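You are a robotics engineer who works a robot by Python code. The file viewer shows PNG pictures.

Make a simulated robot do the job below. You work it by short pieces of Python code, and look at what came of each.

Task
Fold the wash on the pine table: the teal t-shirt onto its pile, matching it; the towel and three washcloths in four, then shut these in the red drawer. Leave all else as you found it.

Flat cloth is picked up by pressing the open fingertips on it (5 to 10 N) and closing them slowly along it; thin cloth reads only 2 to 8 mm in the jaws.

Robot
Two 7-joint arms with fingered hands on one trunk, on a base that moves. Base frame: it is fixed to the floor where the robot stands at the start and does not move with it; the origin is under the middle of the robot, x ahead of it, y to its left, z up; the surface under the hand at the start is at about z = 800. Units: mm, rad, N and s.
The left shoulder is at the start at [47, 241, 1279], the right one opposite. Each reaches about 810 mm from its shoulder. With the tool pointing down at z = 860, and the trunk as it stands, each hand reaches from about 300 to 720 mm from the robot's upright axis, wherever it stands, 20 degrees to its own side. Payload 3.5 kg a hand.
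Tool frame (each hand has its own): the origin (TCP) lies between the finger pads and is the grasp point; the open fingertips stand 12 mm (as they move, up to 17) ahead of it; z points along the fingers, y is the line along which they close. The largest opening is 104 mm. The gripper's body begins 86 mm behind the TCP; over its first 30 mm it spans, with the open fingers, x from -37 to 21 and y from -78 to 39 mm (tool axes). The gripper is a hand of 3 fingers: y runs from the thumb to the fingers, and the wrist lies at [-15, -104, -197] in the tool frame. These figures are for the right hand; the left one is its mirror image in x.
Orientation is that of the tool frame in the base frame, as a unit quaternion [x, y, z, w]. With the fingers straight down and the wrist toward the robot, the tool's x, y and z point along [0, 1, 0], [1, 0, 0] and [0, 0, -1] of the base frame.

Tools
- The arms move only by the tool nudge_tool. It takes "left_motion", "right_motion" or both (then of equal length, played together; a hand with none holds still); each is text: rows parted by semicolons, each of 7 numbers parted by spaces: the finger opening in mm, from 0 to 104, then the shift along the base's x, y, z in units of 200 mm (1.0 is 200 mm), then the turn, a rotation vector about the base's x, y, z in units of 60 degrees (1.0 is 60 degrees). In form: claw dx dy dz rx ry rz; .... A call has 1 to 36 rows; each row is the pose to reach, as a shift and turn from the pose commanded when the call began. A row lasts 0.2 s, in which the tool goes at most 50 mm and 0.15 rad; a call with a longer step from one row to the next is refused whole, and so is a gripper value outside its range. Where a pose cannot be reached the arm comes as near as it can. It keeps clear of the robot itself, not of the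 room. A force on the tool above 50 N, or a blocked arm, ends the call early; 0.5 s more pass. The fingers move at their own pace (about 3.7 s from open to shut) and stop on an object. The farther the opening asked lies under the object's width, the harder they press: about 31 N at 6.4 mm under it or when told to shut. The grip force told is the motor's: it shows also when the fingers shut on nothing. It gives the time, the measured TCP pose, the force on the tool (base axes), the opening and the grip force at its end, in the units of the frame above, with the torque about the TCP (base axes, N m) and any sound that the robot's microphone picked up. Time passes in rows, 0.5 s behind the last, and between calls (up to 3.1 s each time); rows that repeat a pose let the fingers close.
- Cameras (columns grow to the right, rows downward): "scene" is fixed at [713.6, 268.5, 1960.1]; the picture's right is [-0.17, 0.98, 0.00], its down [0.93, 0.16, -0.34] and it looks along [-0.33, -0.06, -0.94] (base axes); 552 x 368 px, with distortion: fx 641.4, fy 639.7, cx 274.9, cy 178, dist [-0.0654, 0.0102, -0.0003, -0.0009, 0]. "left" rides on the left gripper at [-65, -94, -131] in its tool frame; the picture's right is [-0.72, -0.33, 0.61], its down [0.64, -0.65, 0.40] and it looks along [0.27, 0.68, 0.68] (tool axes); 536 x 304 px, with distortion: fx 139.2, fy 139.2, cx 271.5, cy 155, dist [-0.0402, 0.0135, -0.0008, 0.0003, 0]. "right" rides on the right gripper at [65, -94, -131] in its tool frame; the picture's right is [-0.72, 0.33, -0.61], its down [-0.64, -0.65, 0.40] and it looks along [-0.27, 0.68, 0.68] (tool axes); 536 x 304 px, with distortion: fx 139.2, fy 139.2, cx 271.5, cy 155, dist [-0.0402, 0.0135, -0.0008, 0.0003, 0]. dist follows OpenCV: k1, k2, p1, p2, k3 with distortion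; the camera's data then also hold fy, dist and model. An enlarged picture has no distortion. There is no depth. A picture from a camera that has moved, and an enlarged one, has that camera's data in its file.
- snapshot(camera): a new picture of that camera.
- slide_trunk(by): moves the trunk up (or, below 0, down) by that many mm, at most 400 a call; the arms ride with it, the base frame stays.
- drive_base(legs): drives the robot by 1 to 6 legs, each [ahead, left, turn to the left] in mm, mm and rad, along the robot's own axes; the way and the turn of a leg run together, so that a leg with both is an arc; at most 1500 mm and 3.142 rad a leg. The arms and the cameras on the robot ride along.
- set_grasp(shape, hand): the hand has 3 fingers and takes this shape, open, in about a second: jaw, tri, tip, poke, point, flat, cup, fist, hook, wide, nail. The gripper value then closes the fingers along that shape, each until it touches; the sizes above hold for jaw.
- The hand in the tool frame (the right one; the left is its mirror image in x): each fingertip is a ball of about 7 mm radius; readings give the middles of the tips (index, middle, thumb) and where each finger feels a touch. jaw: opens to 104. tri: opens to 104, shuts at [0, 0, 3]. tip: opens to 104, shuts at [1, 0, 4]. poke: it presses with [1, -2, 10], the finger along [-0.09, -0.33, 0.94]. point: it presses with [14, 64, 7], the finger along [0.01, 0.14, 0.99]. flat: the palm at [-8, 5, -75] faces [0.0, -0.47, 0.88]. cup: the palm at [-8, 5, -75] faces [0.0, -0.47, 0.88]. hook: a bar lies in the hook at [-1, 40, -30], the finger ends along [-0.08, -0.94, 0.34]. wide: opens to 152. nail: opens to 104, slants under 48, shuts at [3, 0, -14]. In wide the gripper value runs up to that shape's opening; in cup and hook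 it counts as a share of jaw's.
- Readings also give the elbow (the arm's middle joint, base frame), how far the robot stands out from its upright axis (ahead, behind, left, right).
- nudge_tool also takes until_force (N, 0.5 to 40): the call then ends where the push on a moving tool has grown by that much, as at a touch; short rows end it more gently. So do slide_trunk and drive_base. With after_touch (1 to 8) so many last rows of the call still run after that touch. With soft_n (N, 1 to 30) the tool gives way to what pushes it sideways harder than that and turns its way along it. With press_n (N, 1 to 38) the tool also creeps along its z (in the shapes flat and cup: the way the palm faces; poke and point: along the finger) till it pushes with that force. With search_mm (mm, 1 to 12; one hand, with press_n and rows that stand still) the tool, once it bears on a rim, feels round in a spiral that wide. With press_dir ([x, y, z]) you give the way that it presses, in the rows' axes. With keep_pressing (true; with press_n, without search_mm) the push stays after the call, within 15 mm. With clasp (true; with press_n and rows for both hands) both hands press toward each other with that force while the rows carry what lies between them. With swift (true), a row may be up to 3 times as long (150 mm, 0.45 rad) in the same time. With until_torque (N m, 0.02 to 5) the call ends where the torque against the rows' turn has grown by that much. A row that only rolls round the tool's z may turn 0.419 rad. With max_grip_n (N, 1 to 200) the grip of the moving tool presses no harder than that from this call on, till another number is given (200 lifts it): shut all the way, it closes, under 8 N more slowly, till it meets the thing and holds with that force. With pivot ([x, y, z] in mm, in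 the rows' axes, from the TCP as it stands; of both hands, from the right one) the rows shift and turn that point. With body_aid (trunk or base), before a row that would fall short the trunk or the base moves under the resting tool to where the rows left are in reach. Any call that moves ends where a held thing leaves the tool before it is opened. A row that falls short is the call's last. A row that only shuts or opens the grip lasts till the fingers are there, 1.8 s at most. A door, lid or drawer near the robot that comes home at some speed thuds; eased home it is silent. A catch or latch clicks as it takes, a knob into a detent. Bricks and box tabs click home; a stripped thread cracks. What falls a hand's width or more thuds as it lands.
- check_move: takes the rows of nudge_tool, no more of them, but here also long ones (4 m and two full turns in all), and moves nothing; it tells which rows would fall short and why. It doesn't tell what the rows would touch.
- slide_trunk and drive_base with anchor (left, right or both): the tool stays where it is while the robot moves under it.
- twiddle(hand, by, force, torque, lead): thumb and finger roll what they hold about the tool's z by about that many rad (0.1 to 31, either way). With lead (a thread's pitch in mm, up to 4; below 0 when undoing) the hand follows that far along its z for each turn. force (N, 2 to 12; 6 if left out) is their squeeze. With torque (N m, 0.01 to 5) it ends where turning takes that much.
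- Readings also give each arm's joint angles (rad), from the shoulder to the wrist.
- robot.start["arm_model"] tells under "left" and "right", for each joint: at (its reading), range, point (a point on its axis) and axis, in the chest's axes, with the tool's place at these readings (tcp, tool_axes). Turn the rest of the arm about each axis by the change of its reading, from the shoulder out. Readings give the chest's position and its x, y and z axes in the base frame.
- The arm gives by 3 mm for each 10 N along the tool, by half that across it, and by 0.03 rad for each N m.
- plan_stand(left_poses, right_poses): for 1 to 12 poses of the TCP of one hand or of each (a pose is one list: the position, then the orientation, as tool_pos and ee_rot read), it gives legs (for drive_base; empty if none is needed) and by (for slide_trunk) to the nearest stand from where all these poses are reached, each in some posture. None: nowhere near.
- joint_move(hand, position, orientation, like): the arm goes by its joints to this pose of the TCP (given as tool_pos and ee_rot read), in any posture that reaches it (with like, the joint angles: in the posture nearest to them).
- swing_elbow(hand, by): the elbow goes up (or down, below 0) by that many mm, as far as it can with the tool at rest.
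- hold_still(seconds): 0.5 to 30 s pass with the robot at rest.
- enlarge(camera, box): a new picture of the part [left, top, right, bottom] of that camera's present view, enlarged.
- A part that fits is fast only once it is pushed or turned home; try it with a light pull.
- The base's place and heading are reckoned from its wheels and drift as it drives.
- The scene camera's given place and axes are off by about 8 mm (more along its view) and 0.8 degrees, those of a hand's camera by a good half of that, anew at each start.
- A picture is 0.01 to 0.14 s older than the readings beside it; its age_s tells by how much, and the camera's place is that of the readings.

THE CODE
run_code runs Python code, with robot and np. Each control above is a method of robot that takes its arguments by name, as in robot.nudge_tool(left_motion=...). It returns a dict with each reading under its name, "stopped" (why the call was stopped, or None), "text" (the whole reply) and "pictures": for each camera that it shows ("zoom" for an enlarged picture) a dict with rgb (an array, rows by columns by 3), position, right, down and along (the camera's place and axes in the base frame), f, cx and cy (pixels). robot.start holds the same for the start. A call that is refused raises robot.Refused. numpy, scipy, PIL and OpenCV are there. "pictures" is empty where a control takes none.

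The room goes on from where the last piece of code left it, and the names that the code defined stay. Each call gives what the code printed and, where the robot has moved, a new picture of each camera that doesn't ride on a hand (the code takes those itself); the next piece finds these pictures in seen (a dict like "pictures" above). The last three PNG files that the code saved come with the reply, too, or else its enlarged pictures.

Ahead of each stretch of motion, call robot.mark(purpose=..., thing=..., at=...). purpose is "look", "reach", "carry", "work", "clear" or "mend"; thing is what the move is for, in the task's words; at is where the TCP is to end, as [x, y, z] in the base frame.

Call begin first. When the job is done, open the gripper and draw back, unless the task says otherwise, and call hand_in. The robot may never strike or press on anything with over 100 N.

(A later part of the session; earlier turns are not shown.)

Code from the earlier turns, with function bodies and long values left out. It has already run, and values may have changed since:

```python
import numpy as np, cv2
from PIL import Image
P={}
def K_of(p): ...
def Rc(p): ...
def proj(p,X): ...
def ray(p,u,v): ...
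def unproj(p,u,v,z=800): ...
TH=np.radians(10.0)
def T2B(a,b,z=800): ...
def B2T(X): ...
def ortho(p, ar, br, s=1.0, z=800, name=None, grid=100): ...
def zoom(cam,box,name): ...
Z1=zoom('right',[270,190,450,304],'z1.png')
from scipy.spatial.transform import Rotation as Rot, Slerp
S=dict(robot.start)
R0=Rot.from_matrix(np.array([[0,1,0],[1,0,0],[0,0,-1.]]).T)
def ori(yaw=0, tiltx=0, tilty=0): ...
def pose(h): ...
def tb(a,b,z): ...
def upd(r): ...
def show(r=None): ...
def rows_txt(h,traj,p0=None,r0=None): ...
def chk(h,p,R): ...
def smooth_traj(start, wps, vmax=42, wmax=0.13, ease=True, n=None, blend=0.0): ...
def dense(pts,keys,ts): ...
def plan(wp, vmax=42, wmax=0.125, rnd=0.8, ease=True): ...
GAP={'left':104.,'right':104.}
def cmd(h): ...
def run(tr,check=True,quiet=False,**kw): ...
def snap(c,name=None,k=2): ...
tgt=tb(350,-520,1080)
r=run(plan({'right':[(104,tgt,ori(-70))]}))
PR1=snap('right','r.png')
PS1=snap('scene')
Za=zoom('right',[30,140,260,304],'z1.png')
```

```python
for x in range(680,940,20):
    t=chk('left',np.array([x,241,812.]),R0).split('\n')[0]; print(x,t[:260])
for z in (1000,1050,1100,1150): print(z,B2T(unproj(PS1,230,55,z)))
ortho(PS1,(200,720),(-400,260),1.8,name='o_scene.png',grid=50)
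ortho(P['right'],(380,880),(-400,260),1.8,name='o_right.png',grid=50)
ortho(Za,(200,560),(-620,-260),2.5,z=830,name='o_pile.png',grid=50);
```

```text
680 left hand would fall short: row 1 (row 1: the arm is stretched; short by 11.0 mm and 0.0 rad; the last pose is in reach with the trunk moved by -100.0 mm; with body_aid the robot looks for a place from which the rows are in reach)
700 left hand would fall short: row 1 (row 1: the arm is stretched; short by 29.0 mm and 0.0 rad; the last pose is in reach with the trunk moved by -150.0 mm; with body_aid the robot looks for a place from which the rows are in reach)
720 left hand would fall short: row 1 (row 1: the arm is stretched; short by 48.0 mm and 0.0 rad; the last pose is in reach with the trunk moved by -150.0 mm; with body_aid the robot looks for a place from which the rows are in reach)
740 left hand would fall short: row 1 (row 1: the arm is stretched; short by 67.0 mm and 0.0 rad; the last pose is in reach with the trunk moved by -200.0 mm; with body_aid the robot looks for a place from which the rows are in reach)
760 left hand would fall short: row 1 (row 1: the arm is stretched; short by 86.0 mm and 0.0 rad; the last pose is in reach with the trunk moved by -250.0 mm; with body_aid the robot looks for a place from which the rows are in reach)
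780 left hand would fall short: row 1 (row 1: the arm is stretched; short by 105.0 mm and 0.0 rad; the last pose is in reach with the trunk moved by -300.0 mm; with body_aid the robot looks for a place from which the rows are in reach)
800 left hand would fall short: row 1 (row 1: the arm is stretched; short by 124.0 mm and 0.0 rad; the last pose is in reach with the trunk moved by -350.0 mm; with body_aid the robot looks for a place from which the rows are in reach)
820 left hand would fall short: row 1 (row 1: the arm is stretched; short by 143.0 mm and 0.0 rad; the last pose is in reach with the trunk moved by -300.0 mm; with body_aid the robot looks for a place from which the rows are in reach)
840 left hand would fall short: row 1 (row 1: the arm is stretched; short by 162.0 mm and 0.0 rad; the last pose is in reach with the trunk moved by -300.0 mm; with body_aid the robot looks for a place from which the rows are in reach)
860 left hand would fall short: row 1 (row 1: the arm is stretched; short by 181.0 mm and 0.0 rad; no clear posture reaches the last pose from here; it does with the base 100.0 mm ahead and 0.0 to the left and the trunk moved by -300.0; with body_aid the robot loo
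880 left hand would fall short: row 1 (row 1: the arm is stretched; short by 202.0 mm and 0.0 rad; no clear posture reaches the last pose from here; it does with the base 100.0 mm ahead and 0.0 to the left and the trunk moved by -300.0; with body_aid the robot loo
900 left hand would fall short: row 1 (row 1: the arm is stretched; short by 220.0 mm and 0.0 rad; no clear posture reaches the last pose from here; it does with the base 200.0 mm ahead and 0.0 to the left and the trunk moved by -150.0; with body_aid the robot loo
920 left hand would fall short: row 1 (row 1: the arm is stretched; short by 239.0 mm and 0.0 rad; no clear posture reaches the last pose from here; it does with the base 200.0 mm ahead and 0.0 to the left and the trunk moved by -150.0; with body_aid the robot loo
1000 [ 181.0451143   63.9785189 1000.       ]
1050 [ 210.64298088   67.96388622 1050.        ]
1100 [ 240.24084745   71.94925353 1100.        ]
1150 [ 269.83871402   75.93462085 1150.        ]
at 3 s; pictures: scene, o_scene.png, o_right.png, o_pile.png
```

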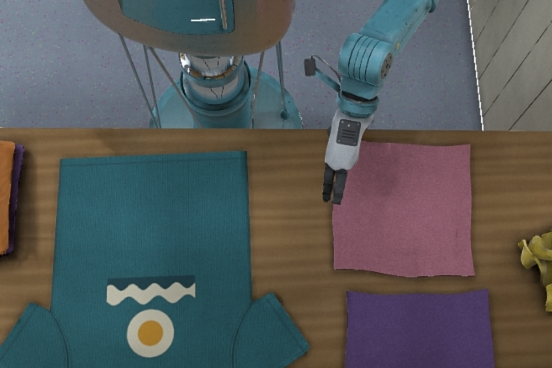

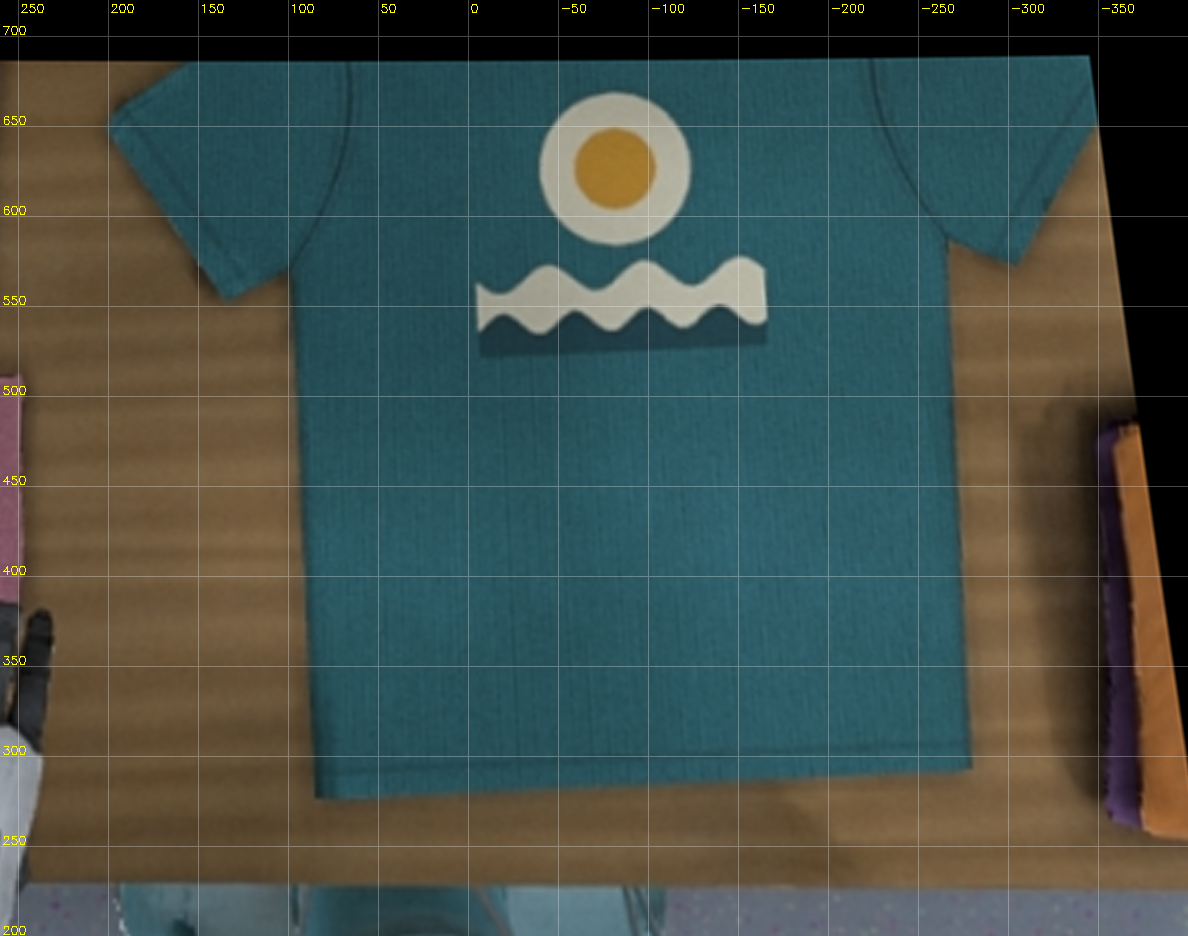

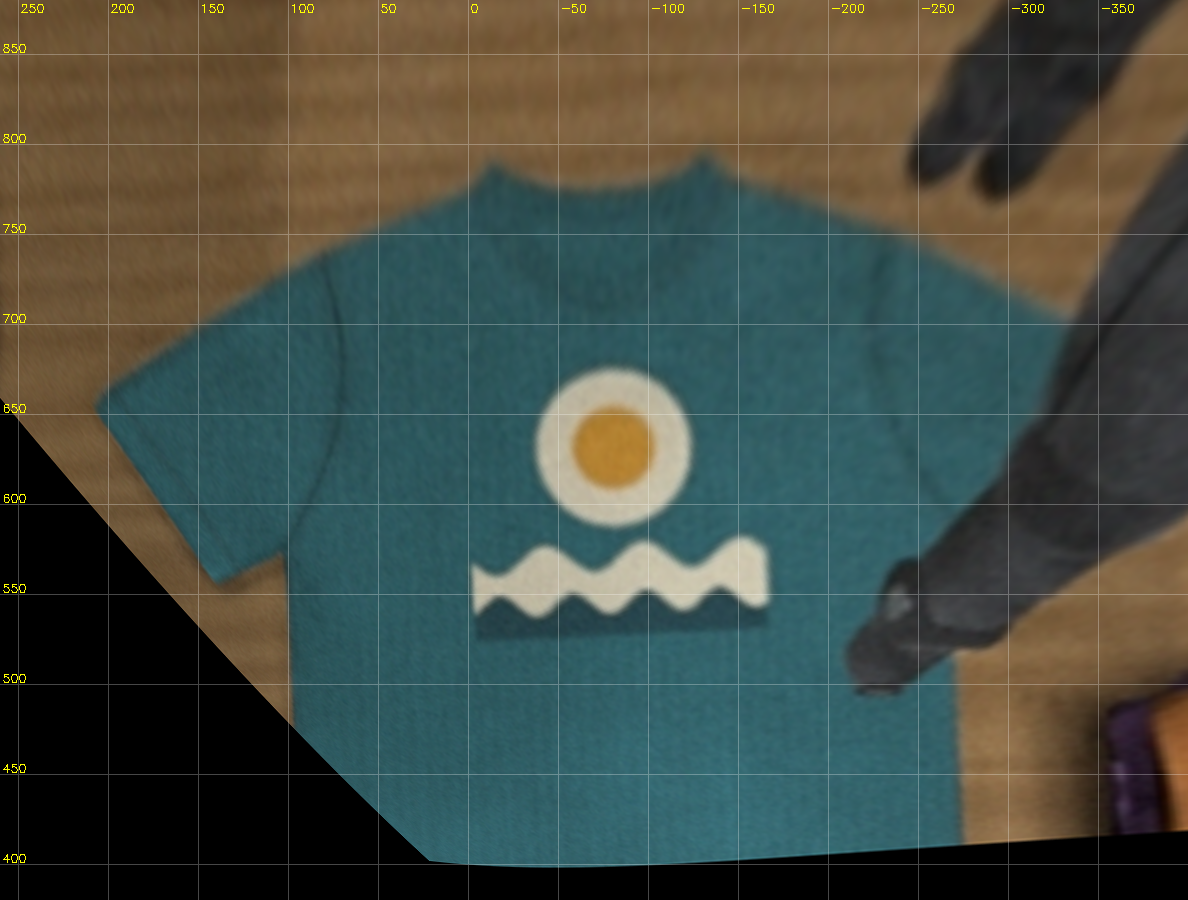

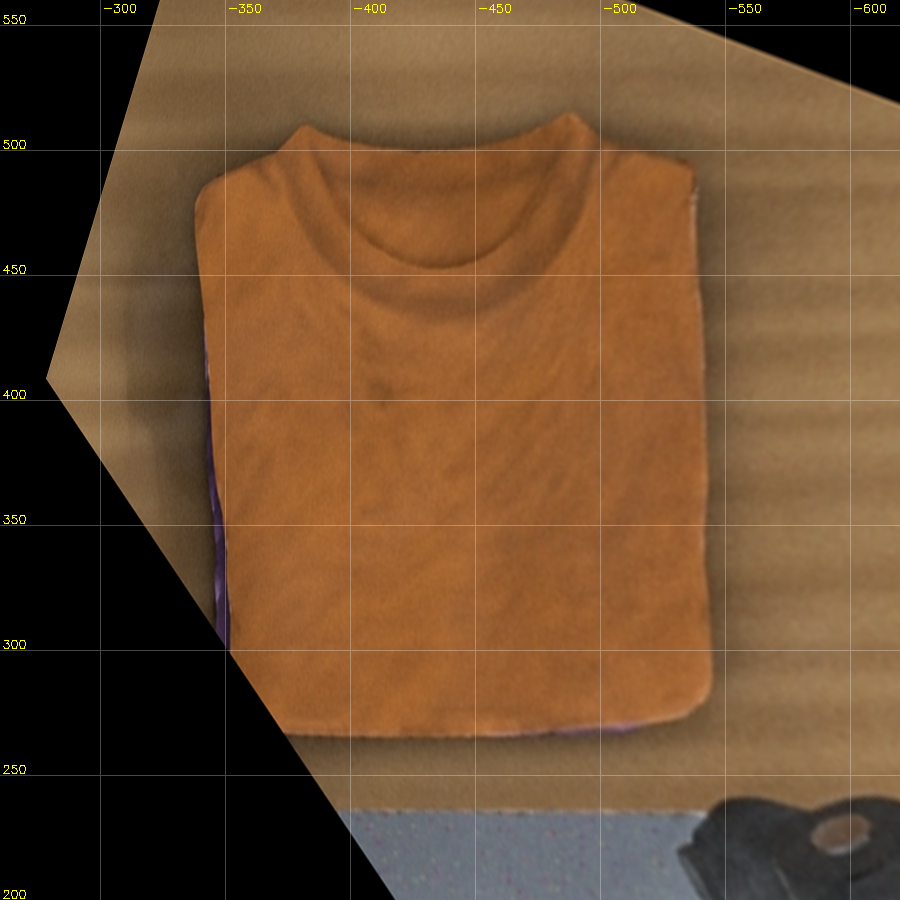

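```python
def tri(obs):
    A=np.zeros((3,3));B=np.zeros(3)
    for p,u,v in obs:
        r=ray(p,u,v);M=np.eye(3)-np.outer(r,r);A+=M;B+=M@p['position']
    X=np.linalg.solve(A,B)
    return np.round(B2T(X),1),[round(float(np.linalg.norm(np.cross(X-p['position'],ray(p,u,v)))),1) for p,u,v in obs]
print('collar L',tri([(Z1,126,181),(Za,155,87)]))
print('collar R',tri([(Z1,190,196),(Za,286,36)]))
print('sun',tri([(PS1,150.5,333),(P['right'],212,166),(P['left'],328,46)]))
print('sleeve',tri([(PS1,310,346),(P['right'],58.5,71),(P['left'],261.5,119)]))
def base_pose(): 
    x,y,h=S['robot x, y, heading']; return np.array([x,y,0.]),h
def stand(a,b,yaw): return tb(a,b,0),TH+np.radians(yaw)
def chk_at(st,wp,dz=0):
    # test waypoints as if the robot stood at st
    p0,h0=base_pose(); p1,h1=st; Rz=Rot.from_euler('z',h0-h1)
    args={h+'_motion':rows_txt(h,[(g,p0+Rz.apply(p-p1)+[0,0,dz],Rz*R) for g,p,R in w]) for h,w in wp.items()}
    return '\n'.join(l for l in robot.check_move(**args)['text'].split('\n') if 'fingertips' not in l)
def oriP(yaw,pitch):
    # yaw from table normal, then fingers pitched forward (along +a) by pitch deg
    return Rot.from_rotvec(-np.radians(pitch)*tb(0,1,0))*ori(yaw)
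for sa in (0,-50,-100):
  for yw,pt in ((0,0),(0,30),(0,60),(30,30)):
    w={'left':[(44,tb(316,60,900),ori(0)),(44,tb(316,60,812),ori(0)),(0,tb(300,80,1100),oriP(-yw,pt*.6)),(0,tb(260,95,1330),oriP(-yw,pt))],
       'right':[(44,tb(330,-254,900),ori(0)),(44,tb(330,-254,812),ori(0)),(0,tb(300,-234,1100),oriP(yw,pt*.6)),(0,tb(260,-219,1330),oriP(yw,pt))]}
    print(sa,yw,pt,chk_at(stand(sa,-70,0),w)[:420])
```

```text
collar L (array([ 507.8, -382.4,  836.5]), [0.3, 0.3])
collar R (array([ 513.1, -488.7,  833.9]), [1.3, 1.3])
sun (array([627.4, -79.8, 805.5]), [0.5, 1.0, 0.6])
sleeve (array([649.6, 202.1, 806.8]), [0.5, 1.4, 1.2])
0 0 0 left hand would fall short: row 3, 4 (row 3: joint 4 at its end (1 is at the shoulder); short by 174.0 mm and 0.0 rad; another posture of the arm reaches the last pose; with body_aid the robot looks for a place from which the rows are in reach)
right hand would fall short: row 3, 4 (row 3: joint 4 at its end (1 is at the shoulder); short by 182.0 mm and 0.0 rad; another posture of the arm reaches the last pose; with 
0 0 30 left hand would fall short: row 3, 4 (row 3: joint 4 at its end (1 is at the shoulder); short by 180.0 mm and 0.192 rad; the last pose is in reach with the trunk moved by -100.0 mm; with body_aid the robot looks for a place from which the rows are in reach)
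right hand would fall short: row 3, 4 (row 3: joint 4 at its end (1 is at the shoulder); short by 188.0 mm and 0.209 rad; the last pose is in reach with the trunk
0 0 60 left hand would fall short: row 3, 4 (row 3: joint 4 at its end (1 is at the shoulder); short by 177.0 mm and 0.384 rad; the last pose is in reach with the trunk moved by -200.0 mm; with body_aid the robot looks for a place from which the rows are in reach)
right hand would fall short: row 3, 4 (row 3: joint 4 at its end (1 is at the shoulder); short by 186.0 mm and 0.419 rad; the last pose is in reach with the trunk
0 30 30 left hand would fall short: row 3, 4 (row 3: joint 4 at its end (1 is at the shoulder); short by 184.0 mm and 0.384 rad; the last pose is in reach with the trunk moved by -100.0 mm; with body_aid the robot looks for a place from which the rows are in reach)
right hand would fall short: row 3, 4 (row 3: joint 4 at its end (1 is at the shoulder); short by 188.0 mm and 0.401 rad; the last pose is in reach with the trunk
-50 0 0 left hand would fall short: row 3, 4 (row 3: joint 4 at its end (1 is at the shoulder); short by 109.0 mm and 0.0 rad; another posture of the arm reaches the last pose; with body_aid the robot looks for a place from which the rows are in reach)
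right hand would fall short: row 3, 4 (row 3: joint 4 at its end (1 is at the shoulder); short by 117.0 mm and 0.0 rad; another posture of the arm reaches the last pose; with 
-50 0 30 left hand would fall short: row 3, 4 (row 3: joint 4 at its end (1 is at the shoulder); short by 136.0 mm and 0.14 rad; the last pose is in reach with the trunk moved by -50.0 mm; with body_aid the robot looks for a place from which the rows are in reach)
right hand would fall short: row 3, 4 (row 3: joint 4 at its end (1 is at the shoulder); short by 143.0 mm and 0.157 rad; the last pose is in reach with the trunk m
-50 0 60 left hand would fall short: row 3, 4 (row 3: joint 4 at its end (1 is at the shoulder); short by 141.0 mm and 0.297 rad; the last pose is in reach with the trunk moved by -200.0 mm; with body_aid the robot looks for a place from which the rows are in reach)
right hand would fall short: row 3, 4 (row 3: joint 4 at its end (1 is at the shoulder); short by 147.0 mm and 0.332 rad; the last pose is in reach with the trunk
-50 30 30 left hand would fall short: row 3, 4 (row 3: joint 4 at its end (1 is at the shoulder); short by 141.0 mm and 0.297 rad; the last pose is in reach with the trunk moved by -50.0 mm; with body_aid the robot looks for a place from which the rows are in reach)
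right hand would fall short: row 3, 4 (row 3: joint 4 at its end (1 is at the shoulder); short by 143.0 mm and 0.297 rad; the last pose is in reach with the trunk 
-100 0 0 every row is in reach
-100 0 30 left hand would fall short: row 3, 4 (row 3: joint 4 at its end (1 is at the shoulder); short by 71.0 mm and 0.07 rad; the last pose is in reach with the trunk moved by -50.0 mm; with body_aid the robot looks for a place from which the rows are in reach)
right hand would fall short: row 3, 4 (row 3: joint 4 at its end (1 is at the shoulder); short by 78.0 mm and 0.087 rad; the last pose is in reach with the trunk mov
-100 0 60 left hand would fall short: row 3, 4 (row 3: joint 4 at its end (1 is at the shoulder); short by 90.0 mm and 0.192 rad; the last pose is in reach with the trunk moved by -250.0 mm; with body_aid the robot looks for a place from which the rows are in reach)
right hand would fall short: row 3, 4 (row 3: joint 4 at its end (1 is at the shoulder); short by 96.0 mm and 0.209 rad; the last pose is in reach with the trunk m
-100 30 30 left hand would fall short: row 3, 4 (row 3: joint 4 at its end (1 is at the shoulder); short by 68.0 mm and 0.14 rad; the last pose is in reach with the trunk moved by -50.0 mm; with body_aid the robot looks for a place from which the rows are in reach)
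right hand would fall short: row 3, 4 (row 3: joint 4 at its end (1 is at the shoulder); short by 68.0 mm and 0.14 rad; the last pose is in reach with the trunk move
at 3 s; pictures: scene
```

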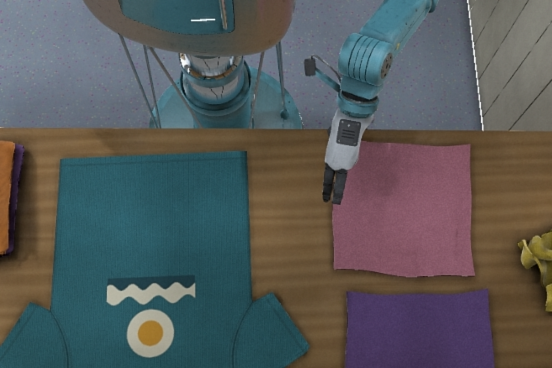

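```python
def leg_to(st):
    p0,h0=base_pose(); p1,h1=st; th=(h1-h0+np.pi)%(2*np.pi)-np.pi
    d=Rot.from_euler('z',-h0).apply(p1-p0)[:2]
    if abs(th)>1e-4:
        V=np.array([[np.sin(th),-(1-np.cos(th))],[1-np.cos(th),np.sin(th)]])/th; d=np.linalg.solve(V,d)
    return [float(d[0]),float(d[1]),float(th)]
def drive(st,**kw):
    r=upd(robot.drive_base(legs=[leg_to(st)],**kw)); show(r); p,h=base_pose(); print('  base T',np.round(B2T(p),1),round(np.degrees(h-TH),2)); return r
robot.mark(purpose='reach',thing='teal t-shirt',at=list(tb(319,57,815)))
r=drive(stand(-115,-70,0))
PL=snap('left','l.png'); PR=snap('right','r.png'); PS=snap('scene')
for h in('left','right'):
    u=proj(PS,pose(h)[0]); print(h,u)
```

```text
t 4.5 stopped None base [-97.5, -87.7, 0.166] trunk [-374.0, 380.0]
  left T [194.8 236.1 914.1] F [-0.1, 0.1, 0.2] gap 103.6 grip 0.1 elb [-167.  342. 1051.] q [-0.468, 0.588, 0.148, 2.485, 0.367, -1.272, 0.393]
  right T [ 319.2 -523.2 1080.6] F [0.6, 0.1, -0.3] gap 103.6 grip 0.1 elb [  26. -596. 1233.] q [1.009, 1.295, -0.843, 2.068, 0.824, -1.812, 1.609]
  base T [-111.2  -69.4    0. ] -0.49
left [326.92633469  85.70385313]
right [-150.96053553  108.9043933 ]
at 4 s; pictures: scene, l.png, r.png
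```

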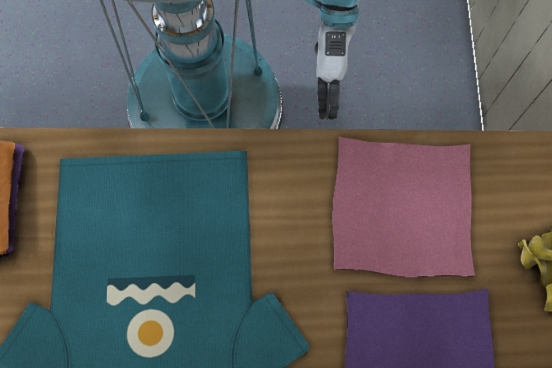

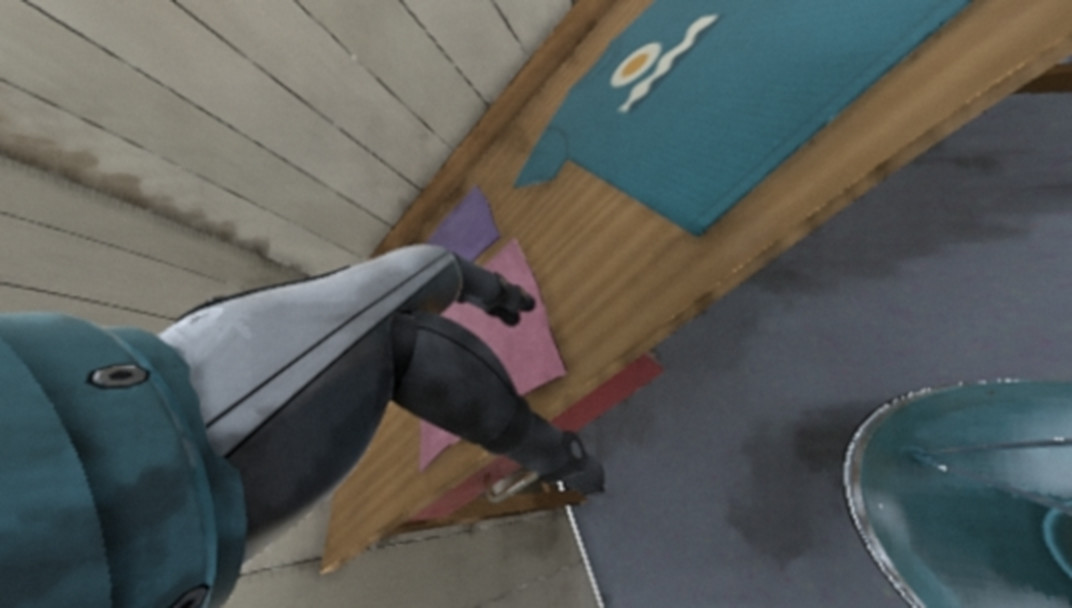

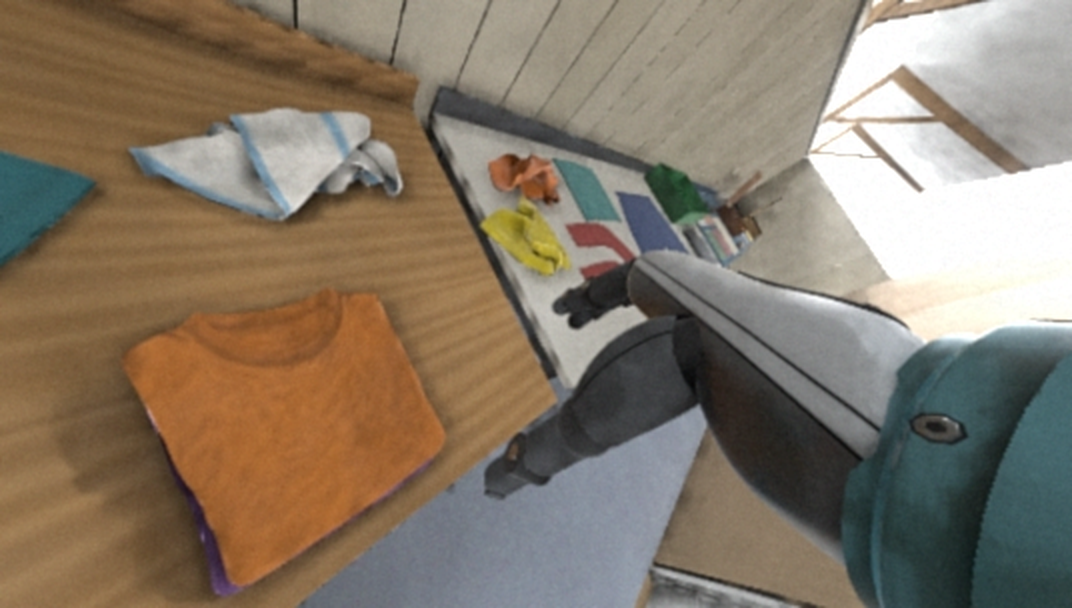

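```python
ZD=zoom('left',[150,160,350,290],'z1.png')
ZD2=zoom('left',[225,220,285,260],'z2.png')
ortho(PL,(150,720),(-300,760),1.3,z=802,name='o_left.png',grid=50);
PL_d=PL
```

```text
at 4 s; pictures: z1.png, z2.png, o_left.png
```

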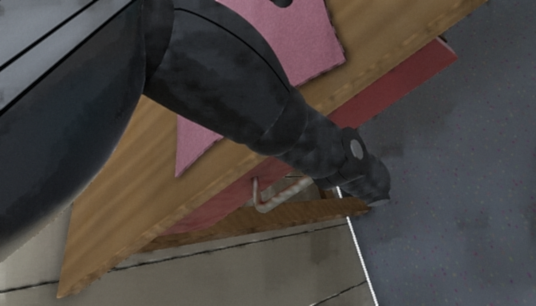

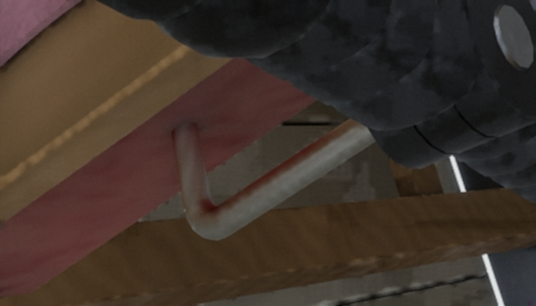

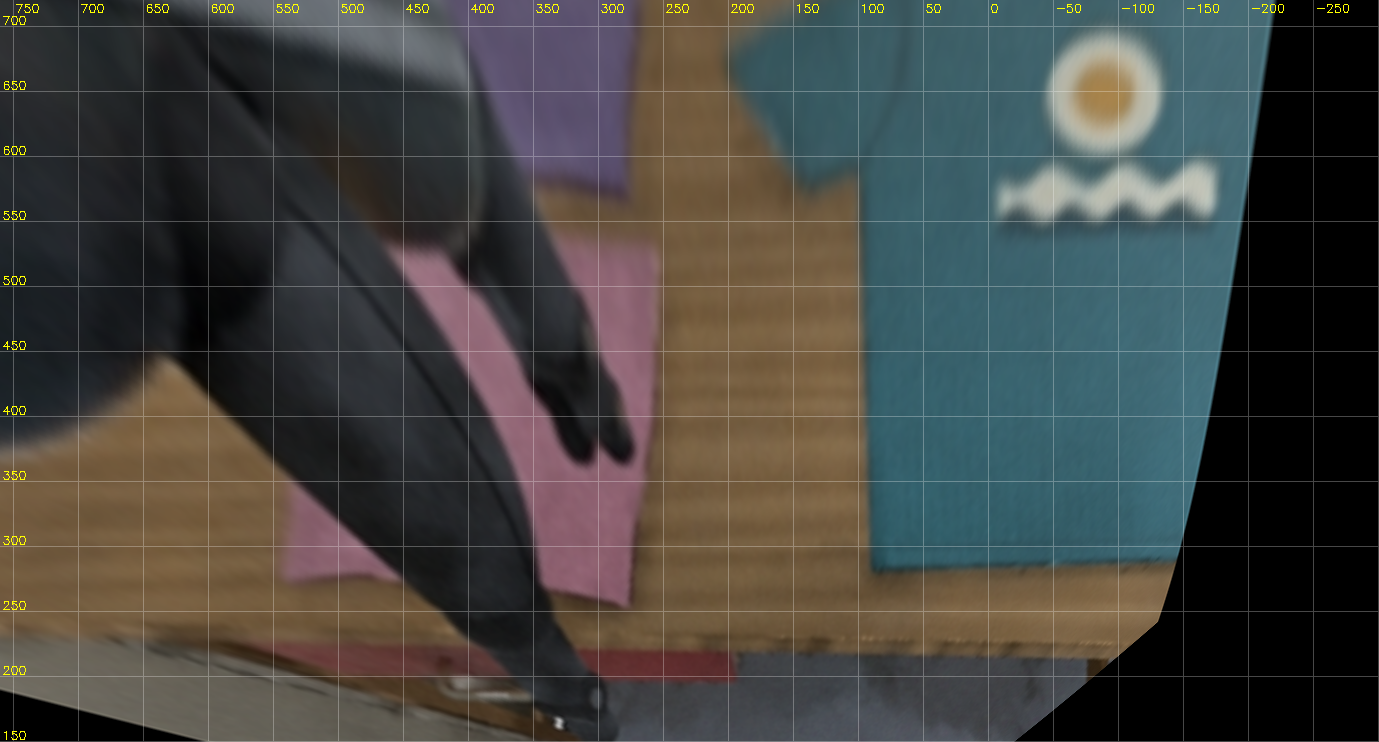

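```python
gl=tb(320,59,836); gr=tb(333,-252,836)
robot.mark(purpose='reach',thing='teal t-shirt',at=list(gl))
r=run(plan({'left':[(50,tb(310,85,900),ori(2.5)),(50,gl,ori(2.5))],'right':[(50,tb(333,-275,900),ori(0)),(50,gr,ori(2.5))]}))
print(r['left_fingertips'],r['right_fingertips'])
def tips(h):
    p,R=pose(h); return p+R.apply(np.array(S[h+'_fingertips'],float))
def mark_pts(im,pts,ar,br,s,col=(255,0,0),rad=4):
    for X in pts:
        t=B2T(X); cv2.circle(im,(int(round((br[1]-t[1])*s)),int(round((ar[1]-t[0])*s))),rad,col,1)
def near(h,z=802,w=120,s=3,name=None):
    p=snap(h); t=B2T(pose(h)[0]); ar=(t[0]-w,t[0]+w); br=(t[1]-w,t[1]+w)
    im=ortho(p,ar,br,s,z=z,grid=25); mark_pts(im,tips(h),ar,br,s,rad=int(7*s))
    if name: Image.fromarray(im).save(name)
    return im
Image.fromarray(np.hstack([near('left')[:715,:715],near('right')[:715,:715]])).save('n.png')
```

```text
t 7.9 stopped None base [-97.9, -88.1, 0.166] trunk [-374.0, 380.0]
  left T [320.3  59.1 836.1] F [-0.2, 0.2, 0.6] gap 49.8 grip 0.1 elb [-16. 218. 983.] q [0.152, 0.206, -0.529, 1.897, -0.159, -1.325, 0.634]
  right T [ 333.7 -251.9  835.5] F [0.2, 0.3, 0.8] gap 47.5 grip 0.1 elb [  80. -500. 1093.] q [0.716, 0.763, -1.26, 1.887, 0.239, -1.131, 1.204]
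[[-6.7, 32.0, 3.9], [11.1, 32.6, 4.1], [-0.6, -32.9, 3.5]] [[6.4, 31.4, 4.4], [-10.9, 31.8, 4.4], [-0.2, -32.5, 2.4]]
at 8 s; pictures: scene, n.png
```

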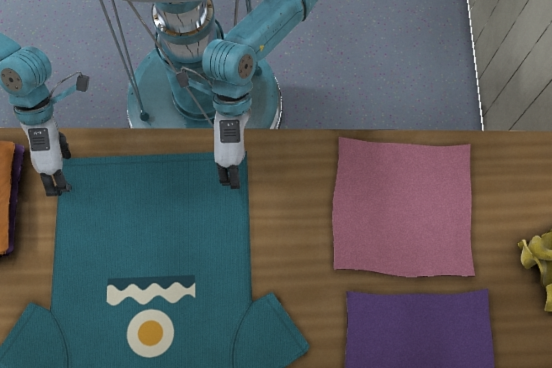

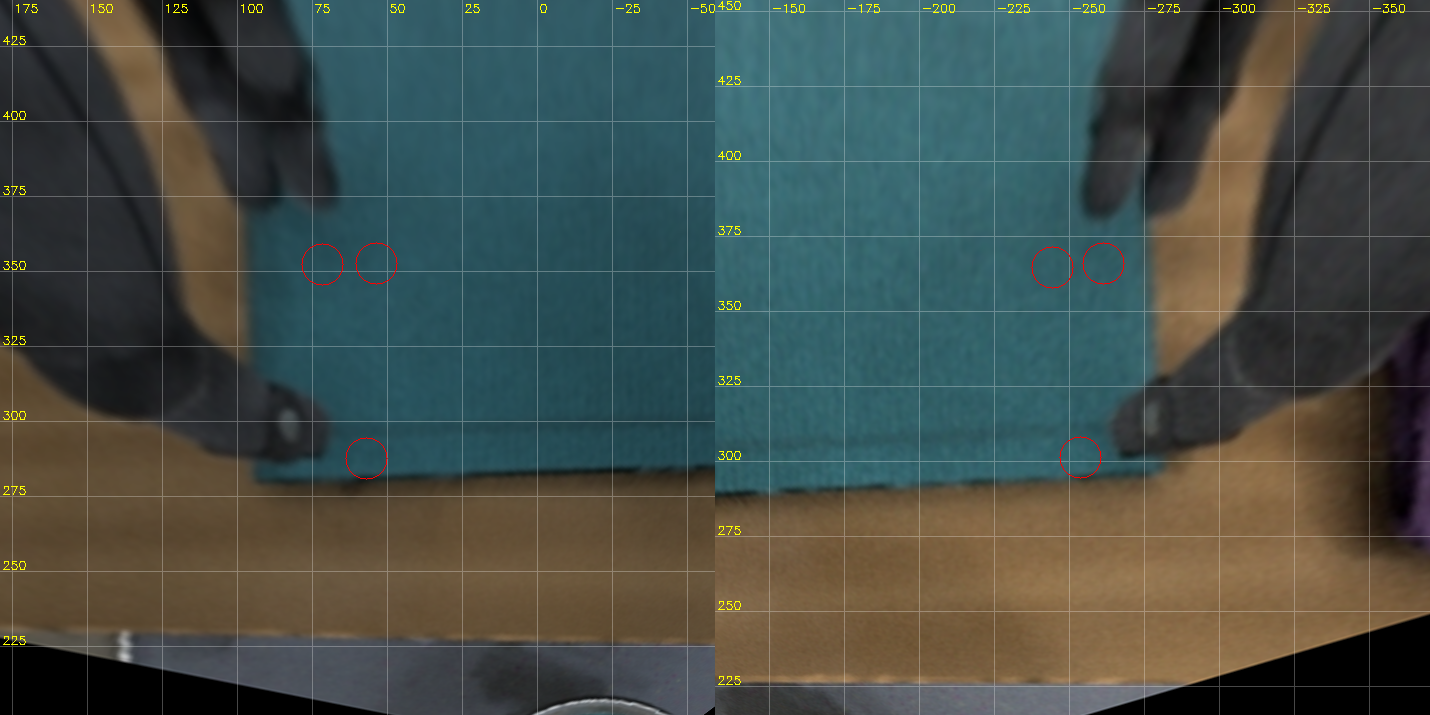

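```python
def hold_rows(h,gaps):
    p,R=pose(h); return [(g,p,R) for g in gaps]
def feel():
    for l in S['text'].split('\n'):
        if any(k in l for k in('touch','sound','press','went','feel')): print('   ',l)
r=run(plan({'left':[(50,tb(323,62,819),ori(2.5))],'right':[(50,tb(336,-252,819),ori(2.5))]}))
r=run({h:hold_rows(h,[50]*5) for h in('left','right')},press_n=7); print(r['text'])
```

```text
t 8.5 stopped None base [-97.9, -88.1, 0.166] trunk [-374.0, 380.0]
  left T [323.2  61.9 818.6] F [0.2, -0.2, 0.0] gap 49.8 grip 0.0 elb [-18. 219. 983.] q [0.147, 0.209, -0.529, 1.838, -0.161, -1.262, 0.644]
  right T [ 336.6 -251.5  819.5] F [-0.8, 0.8, 0.5] gap 47.5 grip 0.0 elb [  82. -495. 1090.] q [0.716, 0.744, -1.29, 1.829, 0.218, -1.086, 1.223]
t 10.1 stopped None base [-97.9, -88.1, 0.166] trunk [-374.0, 380.0]
  left T [323.   62.  812.8] F [-0.7, 1.1, 9.5] gap 49.2 grip 0.0 elb [-19. 220. 983.] q [0.145, 0.209, -0.529, 1.817, -0.157, -1.237, 0.644]
  right T [ 336.8 -251.6  813.4] F [-0.4, -0.7, 6.1] gap 49.8 grip 0.0 elb [  82. -493. 1087.] q [0.705, 0.735, -1.29, 1.805, 0.204, -1.066, 1.227]
time: 10.1
left_tool_pos: [307.3, 117.1, 812.8]
left_ee_rot: [0.627, 0.779, 0.001, 0.001]
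left_contact_force: [-0.7, 1.1, 9.5]
left_mean force: [-0.3, 0.72, 4.93]
left_torque: [-0.05, 0.12, 0.05]
left_finger_gap: 49.2
left_grip_force: 0.0
left_shape: jaw
left_fingertips: [[-6.7, 32.0, 3.9], [11.1, 32.6, 4.1], [-0.6, -32.9, 3.5]]
left_joint angles: [0.145, 0.209, -0.529, 1.817, -0.157, -1.237, 0.644]
left_elbow: [-57.0, 213.0, 983.0]
right_tool_pos: [375.4, -189.3, 813.4]
right_ee_rot: [0.626, 0.78, 0.0, 0.0]
right_contact_force: [-0.4, -0.7, 6.1]
right_mean force: [0.09, -0.22, 4.11]
right_torque: [-0.01, 0.06, -0.02]
right_finger_gap: 49.8
right_grip_force: 0.0
right_shape: jaw
right_fingertips: [[6.4, 31.4, 4.4], [-10.9, 31.8, 4.4], [0.1, -33.1, 2.7]]
right_joint angles: [0.705, 0.735, -1.29, 1.805, 0.204, -1.066, 1.227]
right_elbow: [166.0, -471.0, 1087.0]
left joints allow a turn about the tool's z of: [3.665, -0.524]
right joints allow a turn about the tool's z of: [2.618, -0.873]
trunk travel left (down, up): [-374.0, 380.0]
robot x, y, heading: [-97.9, -88.1, 0.166]
stands out: [520.0, 240.0, 350.0, 490.0]
chest position: [-73.1, -83.8, 1280.2]
chest axes: [[0.9829, 0.1682, -0.0749], [-0.1686, 0.9857, 0.0001], [0.0738, 0.0126, 0.9972]]
at 10 s; pictures: scene
```

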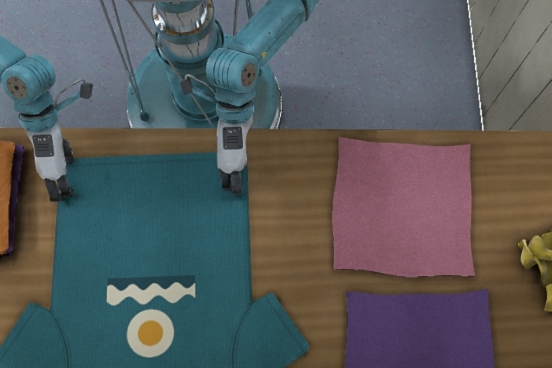

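```python
r=run({h:hold_rows(h,[45,40,35,30,25,20,15,10,5,0,0]) for h in('left','right')},press_n=7); print(r['text'])
zl=zoom('left',[240,130,340,220],'z1.png'); zr=zoom('right',[200,130,300,220],'z2.png')
```

```text
t 16.2 stopped None base [-97.9, -88.1, 0.166] trunk [-374.0, 380.0]
  left T [322.8  61.6 811.6] F [-1.0, -0.3, 8.9] gap 5.9 grip 30.9 elb [-19. 219. 983.] q [0.143, 0.209, -0.529, 1.813, -0.157, -1.229, 0.642]
  right T [ 337.  -251.1  811.9] F [0.3, 1.0, 7.3] gap 5.6 grip 31.3 elb [  80. -492. 1086.] q [0.696, 0.733, -1.286, 1.801, 0.19, -1.058, 1.23]
time: 16.2
left_tool_pos: [307.2, 116.7, 811.6]
left_ee_rot: [0.628, 0.778, 0.001, 0.002]
left_contact_force: [-1.0, -0.3, 8.9]
left_mean force: [0.19, 0.32, 7.02]
left_torque: [-0.05, -0.05, -0.03]
left_finger_gap: 5.9
left_grip_force: 30.9
left_shape: jaw
left_fingertips: [[-6.5, 10.6, 2.8], [12.1, 6.3, 1.8], [0.7, -3.2, 0.6]]
left_joint angles: [0.143, 0.209, -0.529, 1.813, -0.157, -1.229, 0.642]
left_elbow: [-57.0, 212.0, 983.0]
right_tool_pos: [375.5, -188.8, 811.9]
right_ee_rot: [0.626, 0.78, 0.004, 0.002]
right_contact_force: [0.3, 1.0, 7.3]
right_mean force: [0.2, 0.14, 6.68]
right_torque: [-0.04, 0.02, -0.03]
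right_finger_gap: 5.6
right_grip_force: 31.3
right_shape: jaw
right_fingertips: [[6.8, 8.4, 2.8], [-11.2, 9.0, 1.5], [-1.2, -0.2, -1.3]]
right_joint angles: [0.696, 0.733, -1.286, 1.801, 0.19, -1.058, 1.23]
right_elbow: [164.0, -471.0, 1086.0]
left joints allow a turn about the tool's z of: [3.665, -0.524]
right joints allow a turn about the tool's z of: [2.618, -0.873]
trunk travel left (down, up): [-374.0, 380.0]
robot x, y, heading: [-97.9, -88.1, 0.166]
stands out: [500.0, 240.0, 350.0, 490.0]
chest position: [-73.3, -83.6, 1280.1]
chest axes: [[0.9829, 0.1682, -0.0747], [-0.1687, 0.9857, -0.0002], [0.0736, 0.0128, 0.9972]]
at 17 s; pictures: scene, z1.png, z2.png
```

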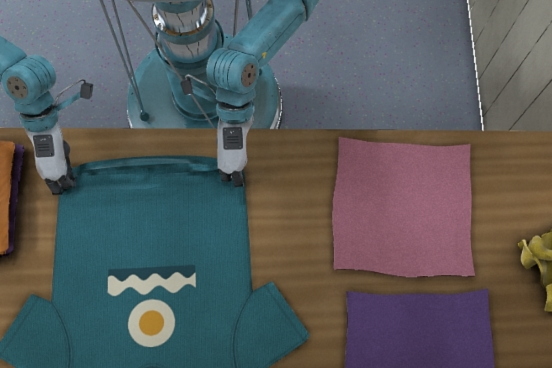

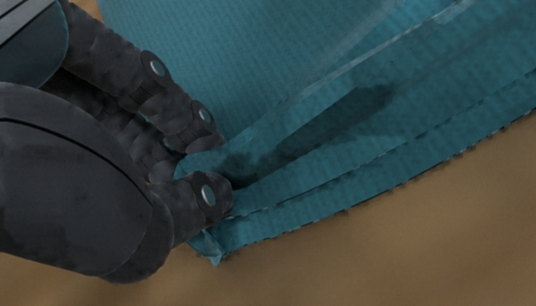

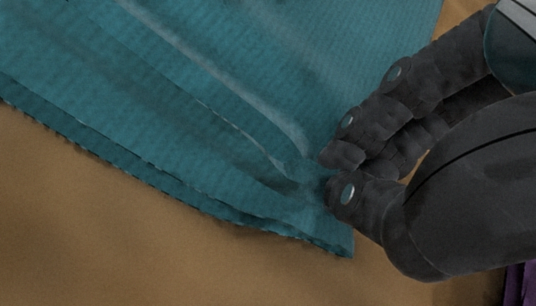

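```python
def pair(a,bc,z,half,yaw=0,pitch=0,g=0):
    return (g,tb(a,bc+half,z),oriP(-yaw,pitch)),(g,tb(a,bc-half,z),oriP(yaw,pitch))
def both(lst): return {'left':[x[0] for x in lst],'right':[x[1] for x in lst]}
robot.mark(purpose='work',thing='teal t-shirt',at=list(tb(268,111,1325)))
w=both([pair(325,-75,930,156),pair(295,-45,1110,156),pair(268,-45,1325,156)])
r=run(plan(w,vmax=34))
PL=snap('left','l.png'); PR=snap('right','r.png'); PS=snap('scene','s.png')
```

```text
t 20.8 stopped None base [-97.9, -88.1, 0.166] trunk [-374.0, 380.0]
  left T [ 267.7  111.5 1321. ] F [0.2, -0.4, -0.6] gap 2.6 grip 31.2 elb [ 143.  368. 1378.] q [2.037, 0.798, -1.068, 2.119, 1.587, -1.937, 1.288]
  right T [ 267.5 -202.  1321.4] F [0.5, 0.8, -0.1] gap 2.0 grip 31.0 elb [ 134. -480. 1430.] q [2.269, 0.684, -1.354, 2.068, 1.658, -1.754, 1.389]
at 22 s; pictures: scene, l.png, r.png, s.png
```

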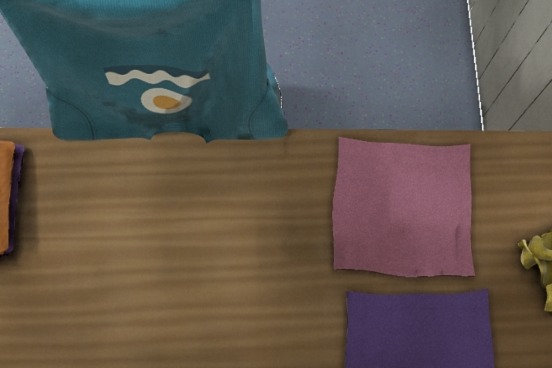

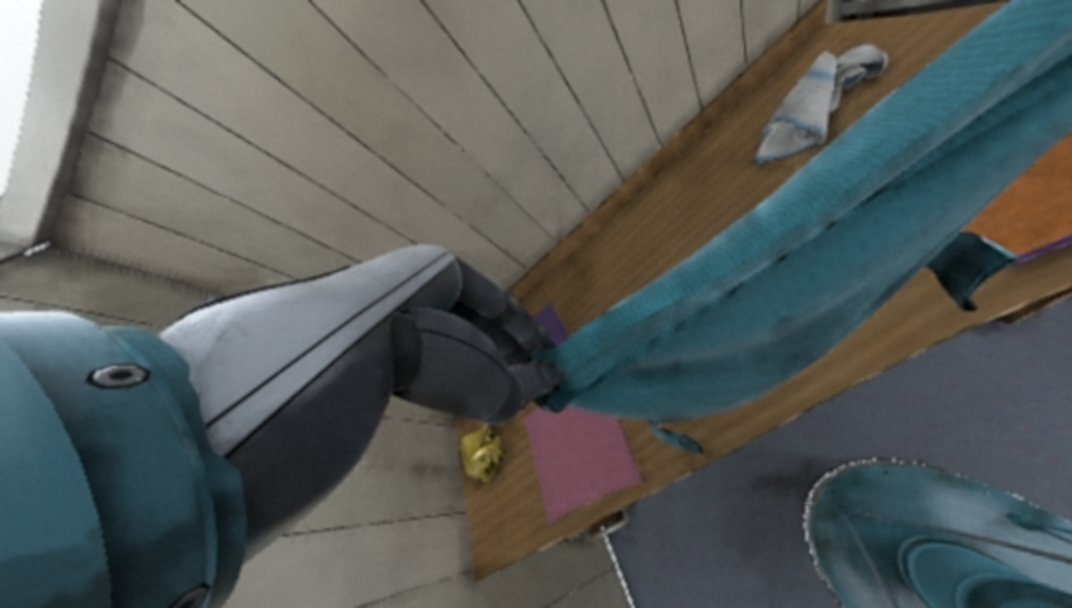

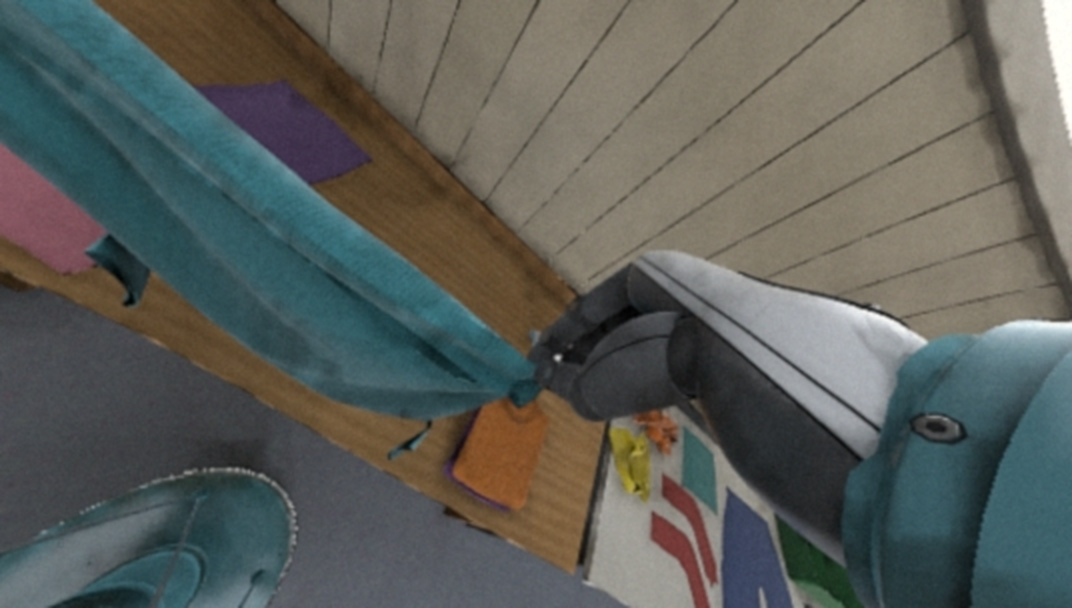

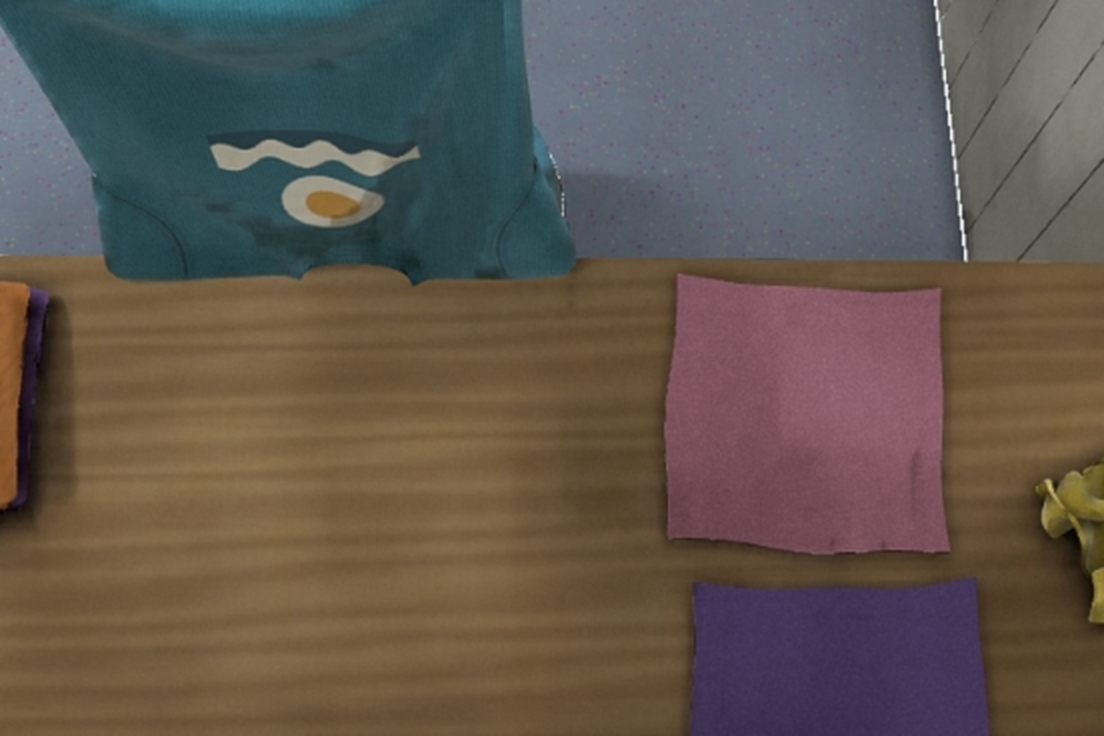

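```python
robot.mark(purpose='work',thing='teal t-shirt',at=list(tb(705,111,822)))
w=both([pair(256,-45,1280,157),pair(300,-45,1228,157),pair(520,-45,1003,157)])
tr=plan(w,vmax=30)
r=run(tr)
PL=snap('left','l.png'); PR=snap('right','r.png'); PS=snap('scene','s.png')
```

```text
t 26.1 stopped None base [-97.9, -88.1, 0.166] trunk [-374.0, 380.0]
  left T [ 519.9  111.7 1003.1] F [-0.1, -0.4, 0.0] gap 2.6 grip 31.1 elb [ 202.  306. 1230.] q [1.463, 0.562, -1.534, 1.358, 0.908, -1.059, 0.972]
  right T [ 519.8 -201.4 1003. ] F [-0.3, -0.2, 0.1] gap 2.0 grip 31.0 elb [ 219. -408. 1256.] q [1.585, 0.417, -1.737, 1.295, 0.988, -1.007, 1.103]
at 27 s; pictures: scene, l.png, r.png, s.png
```

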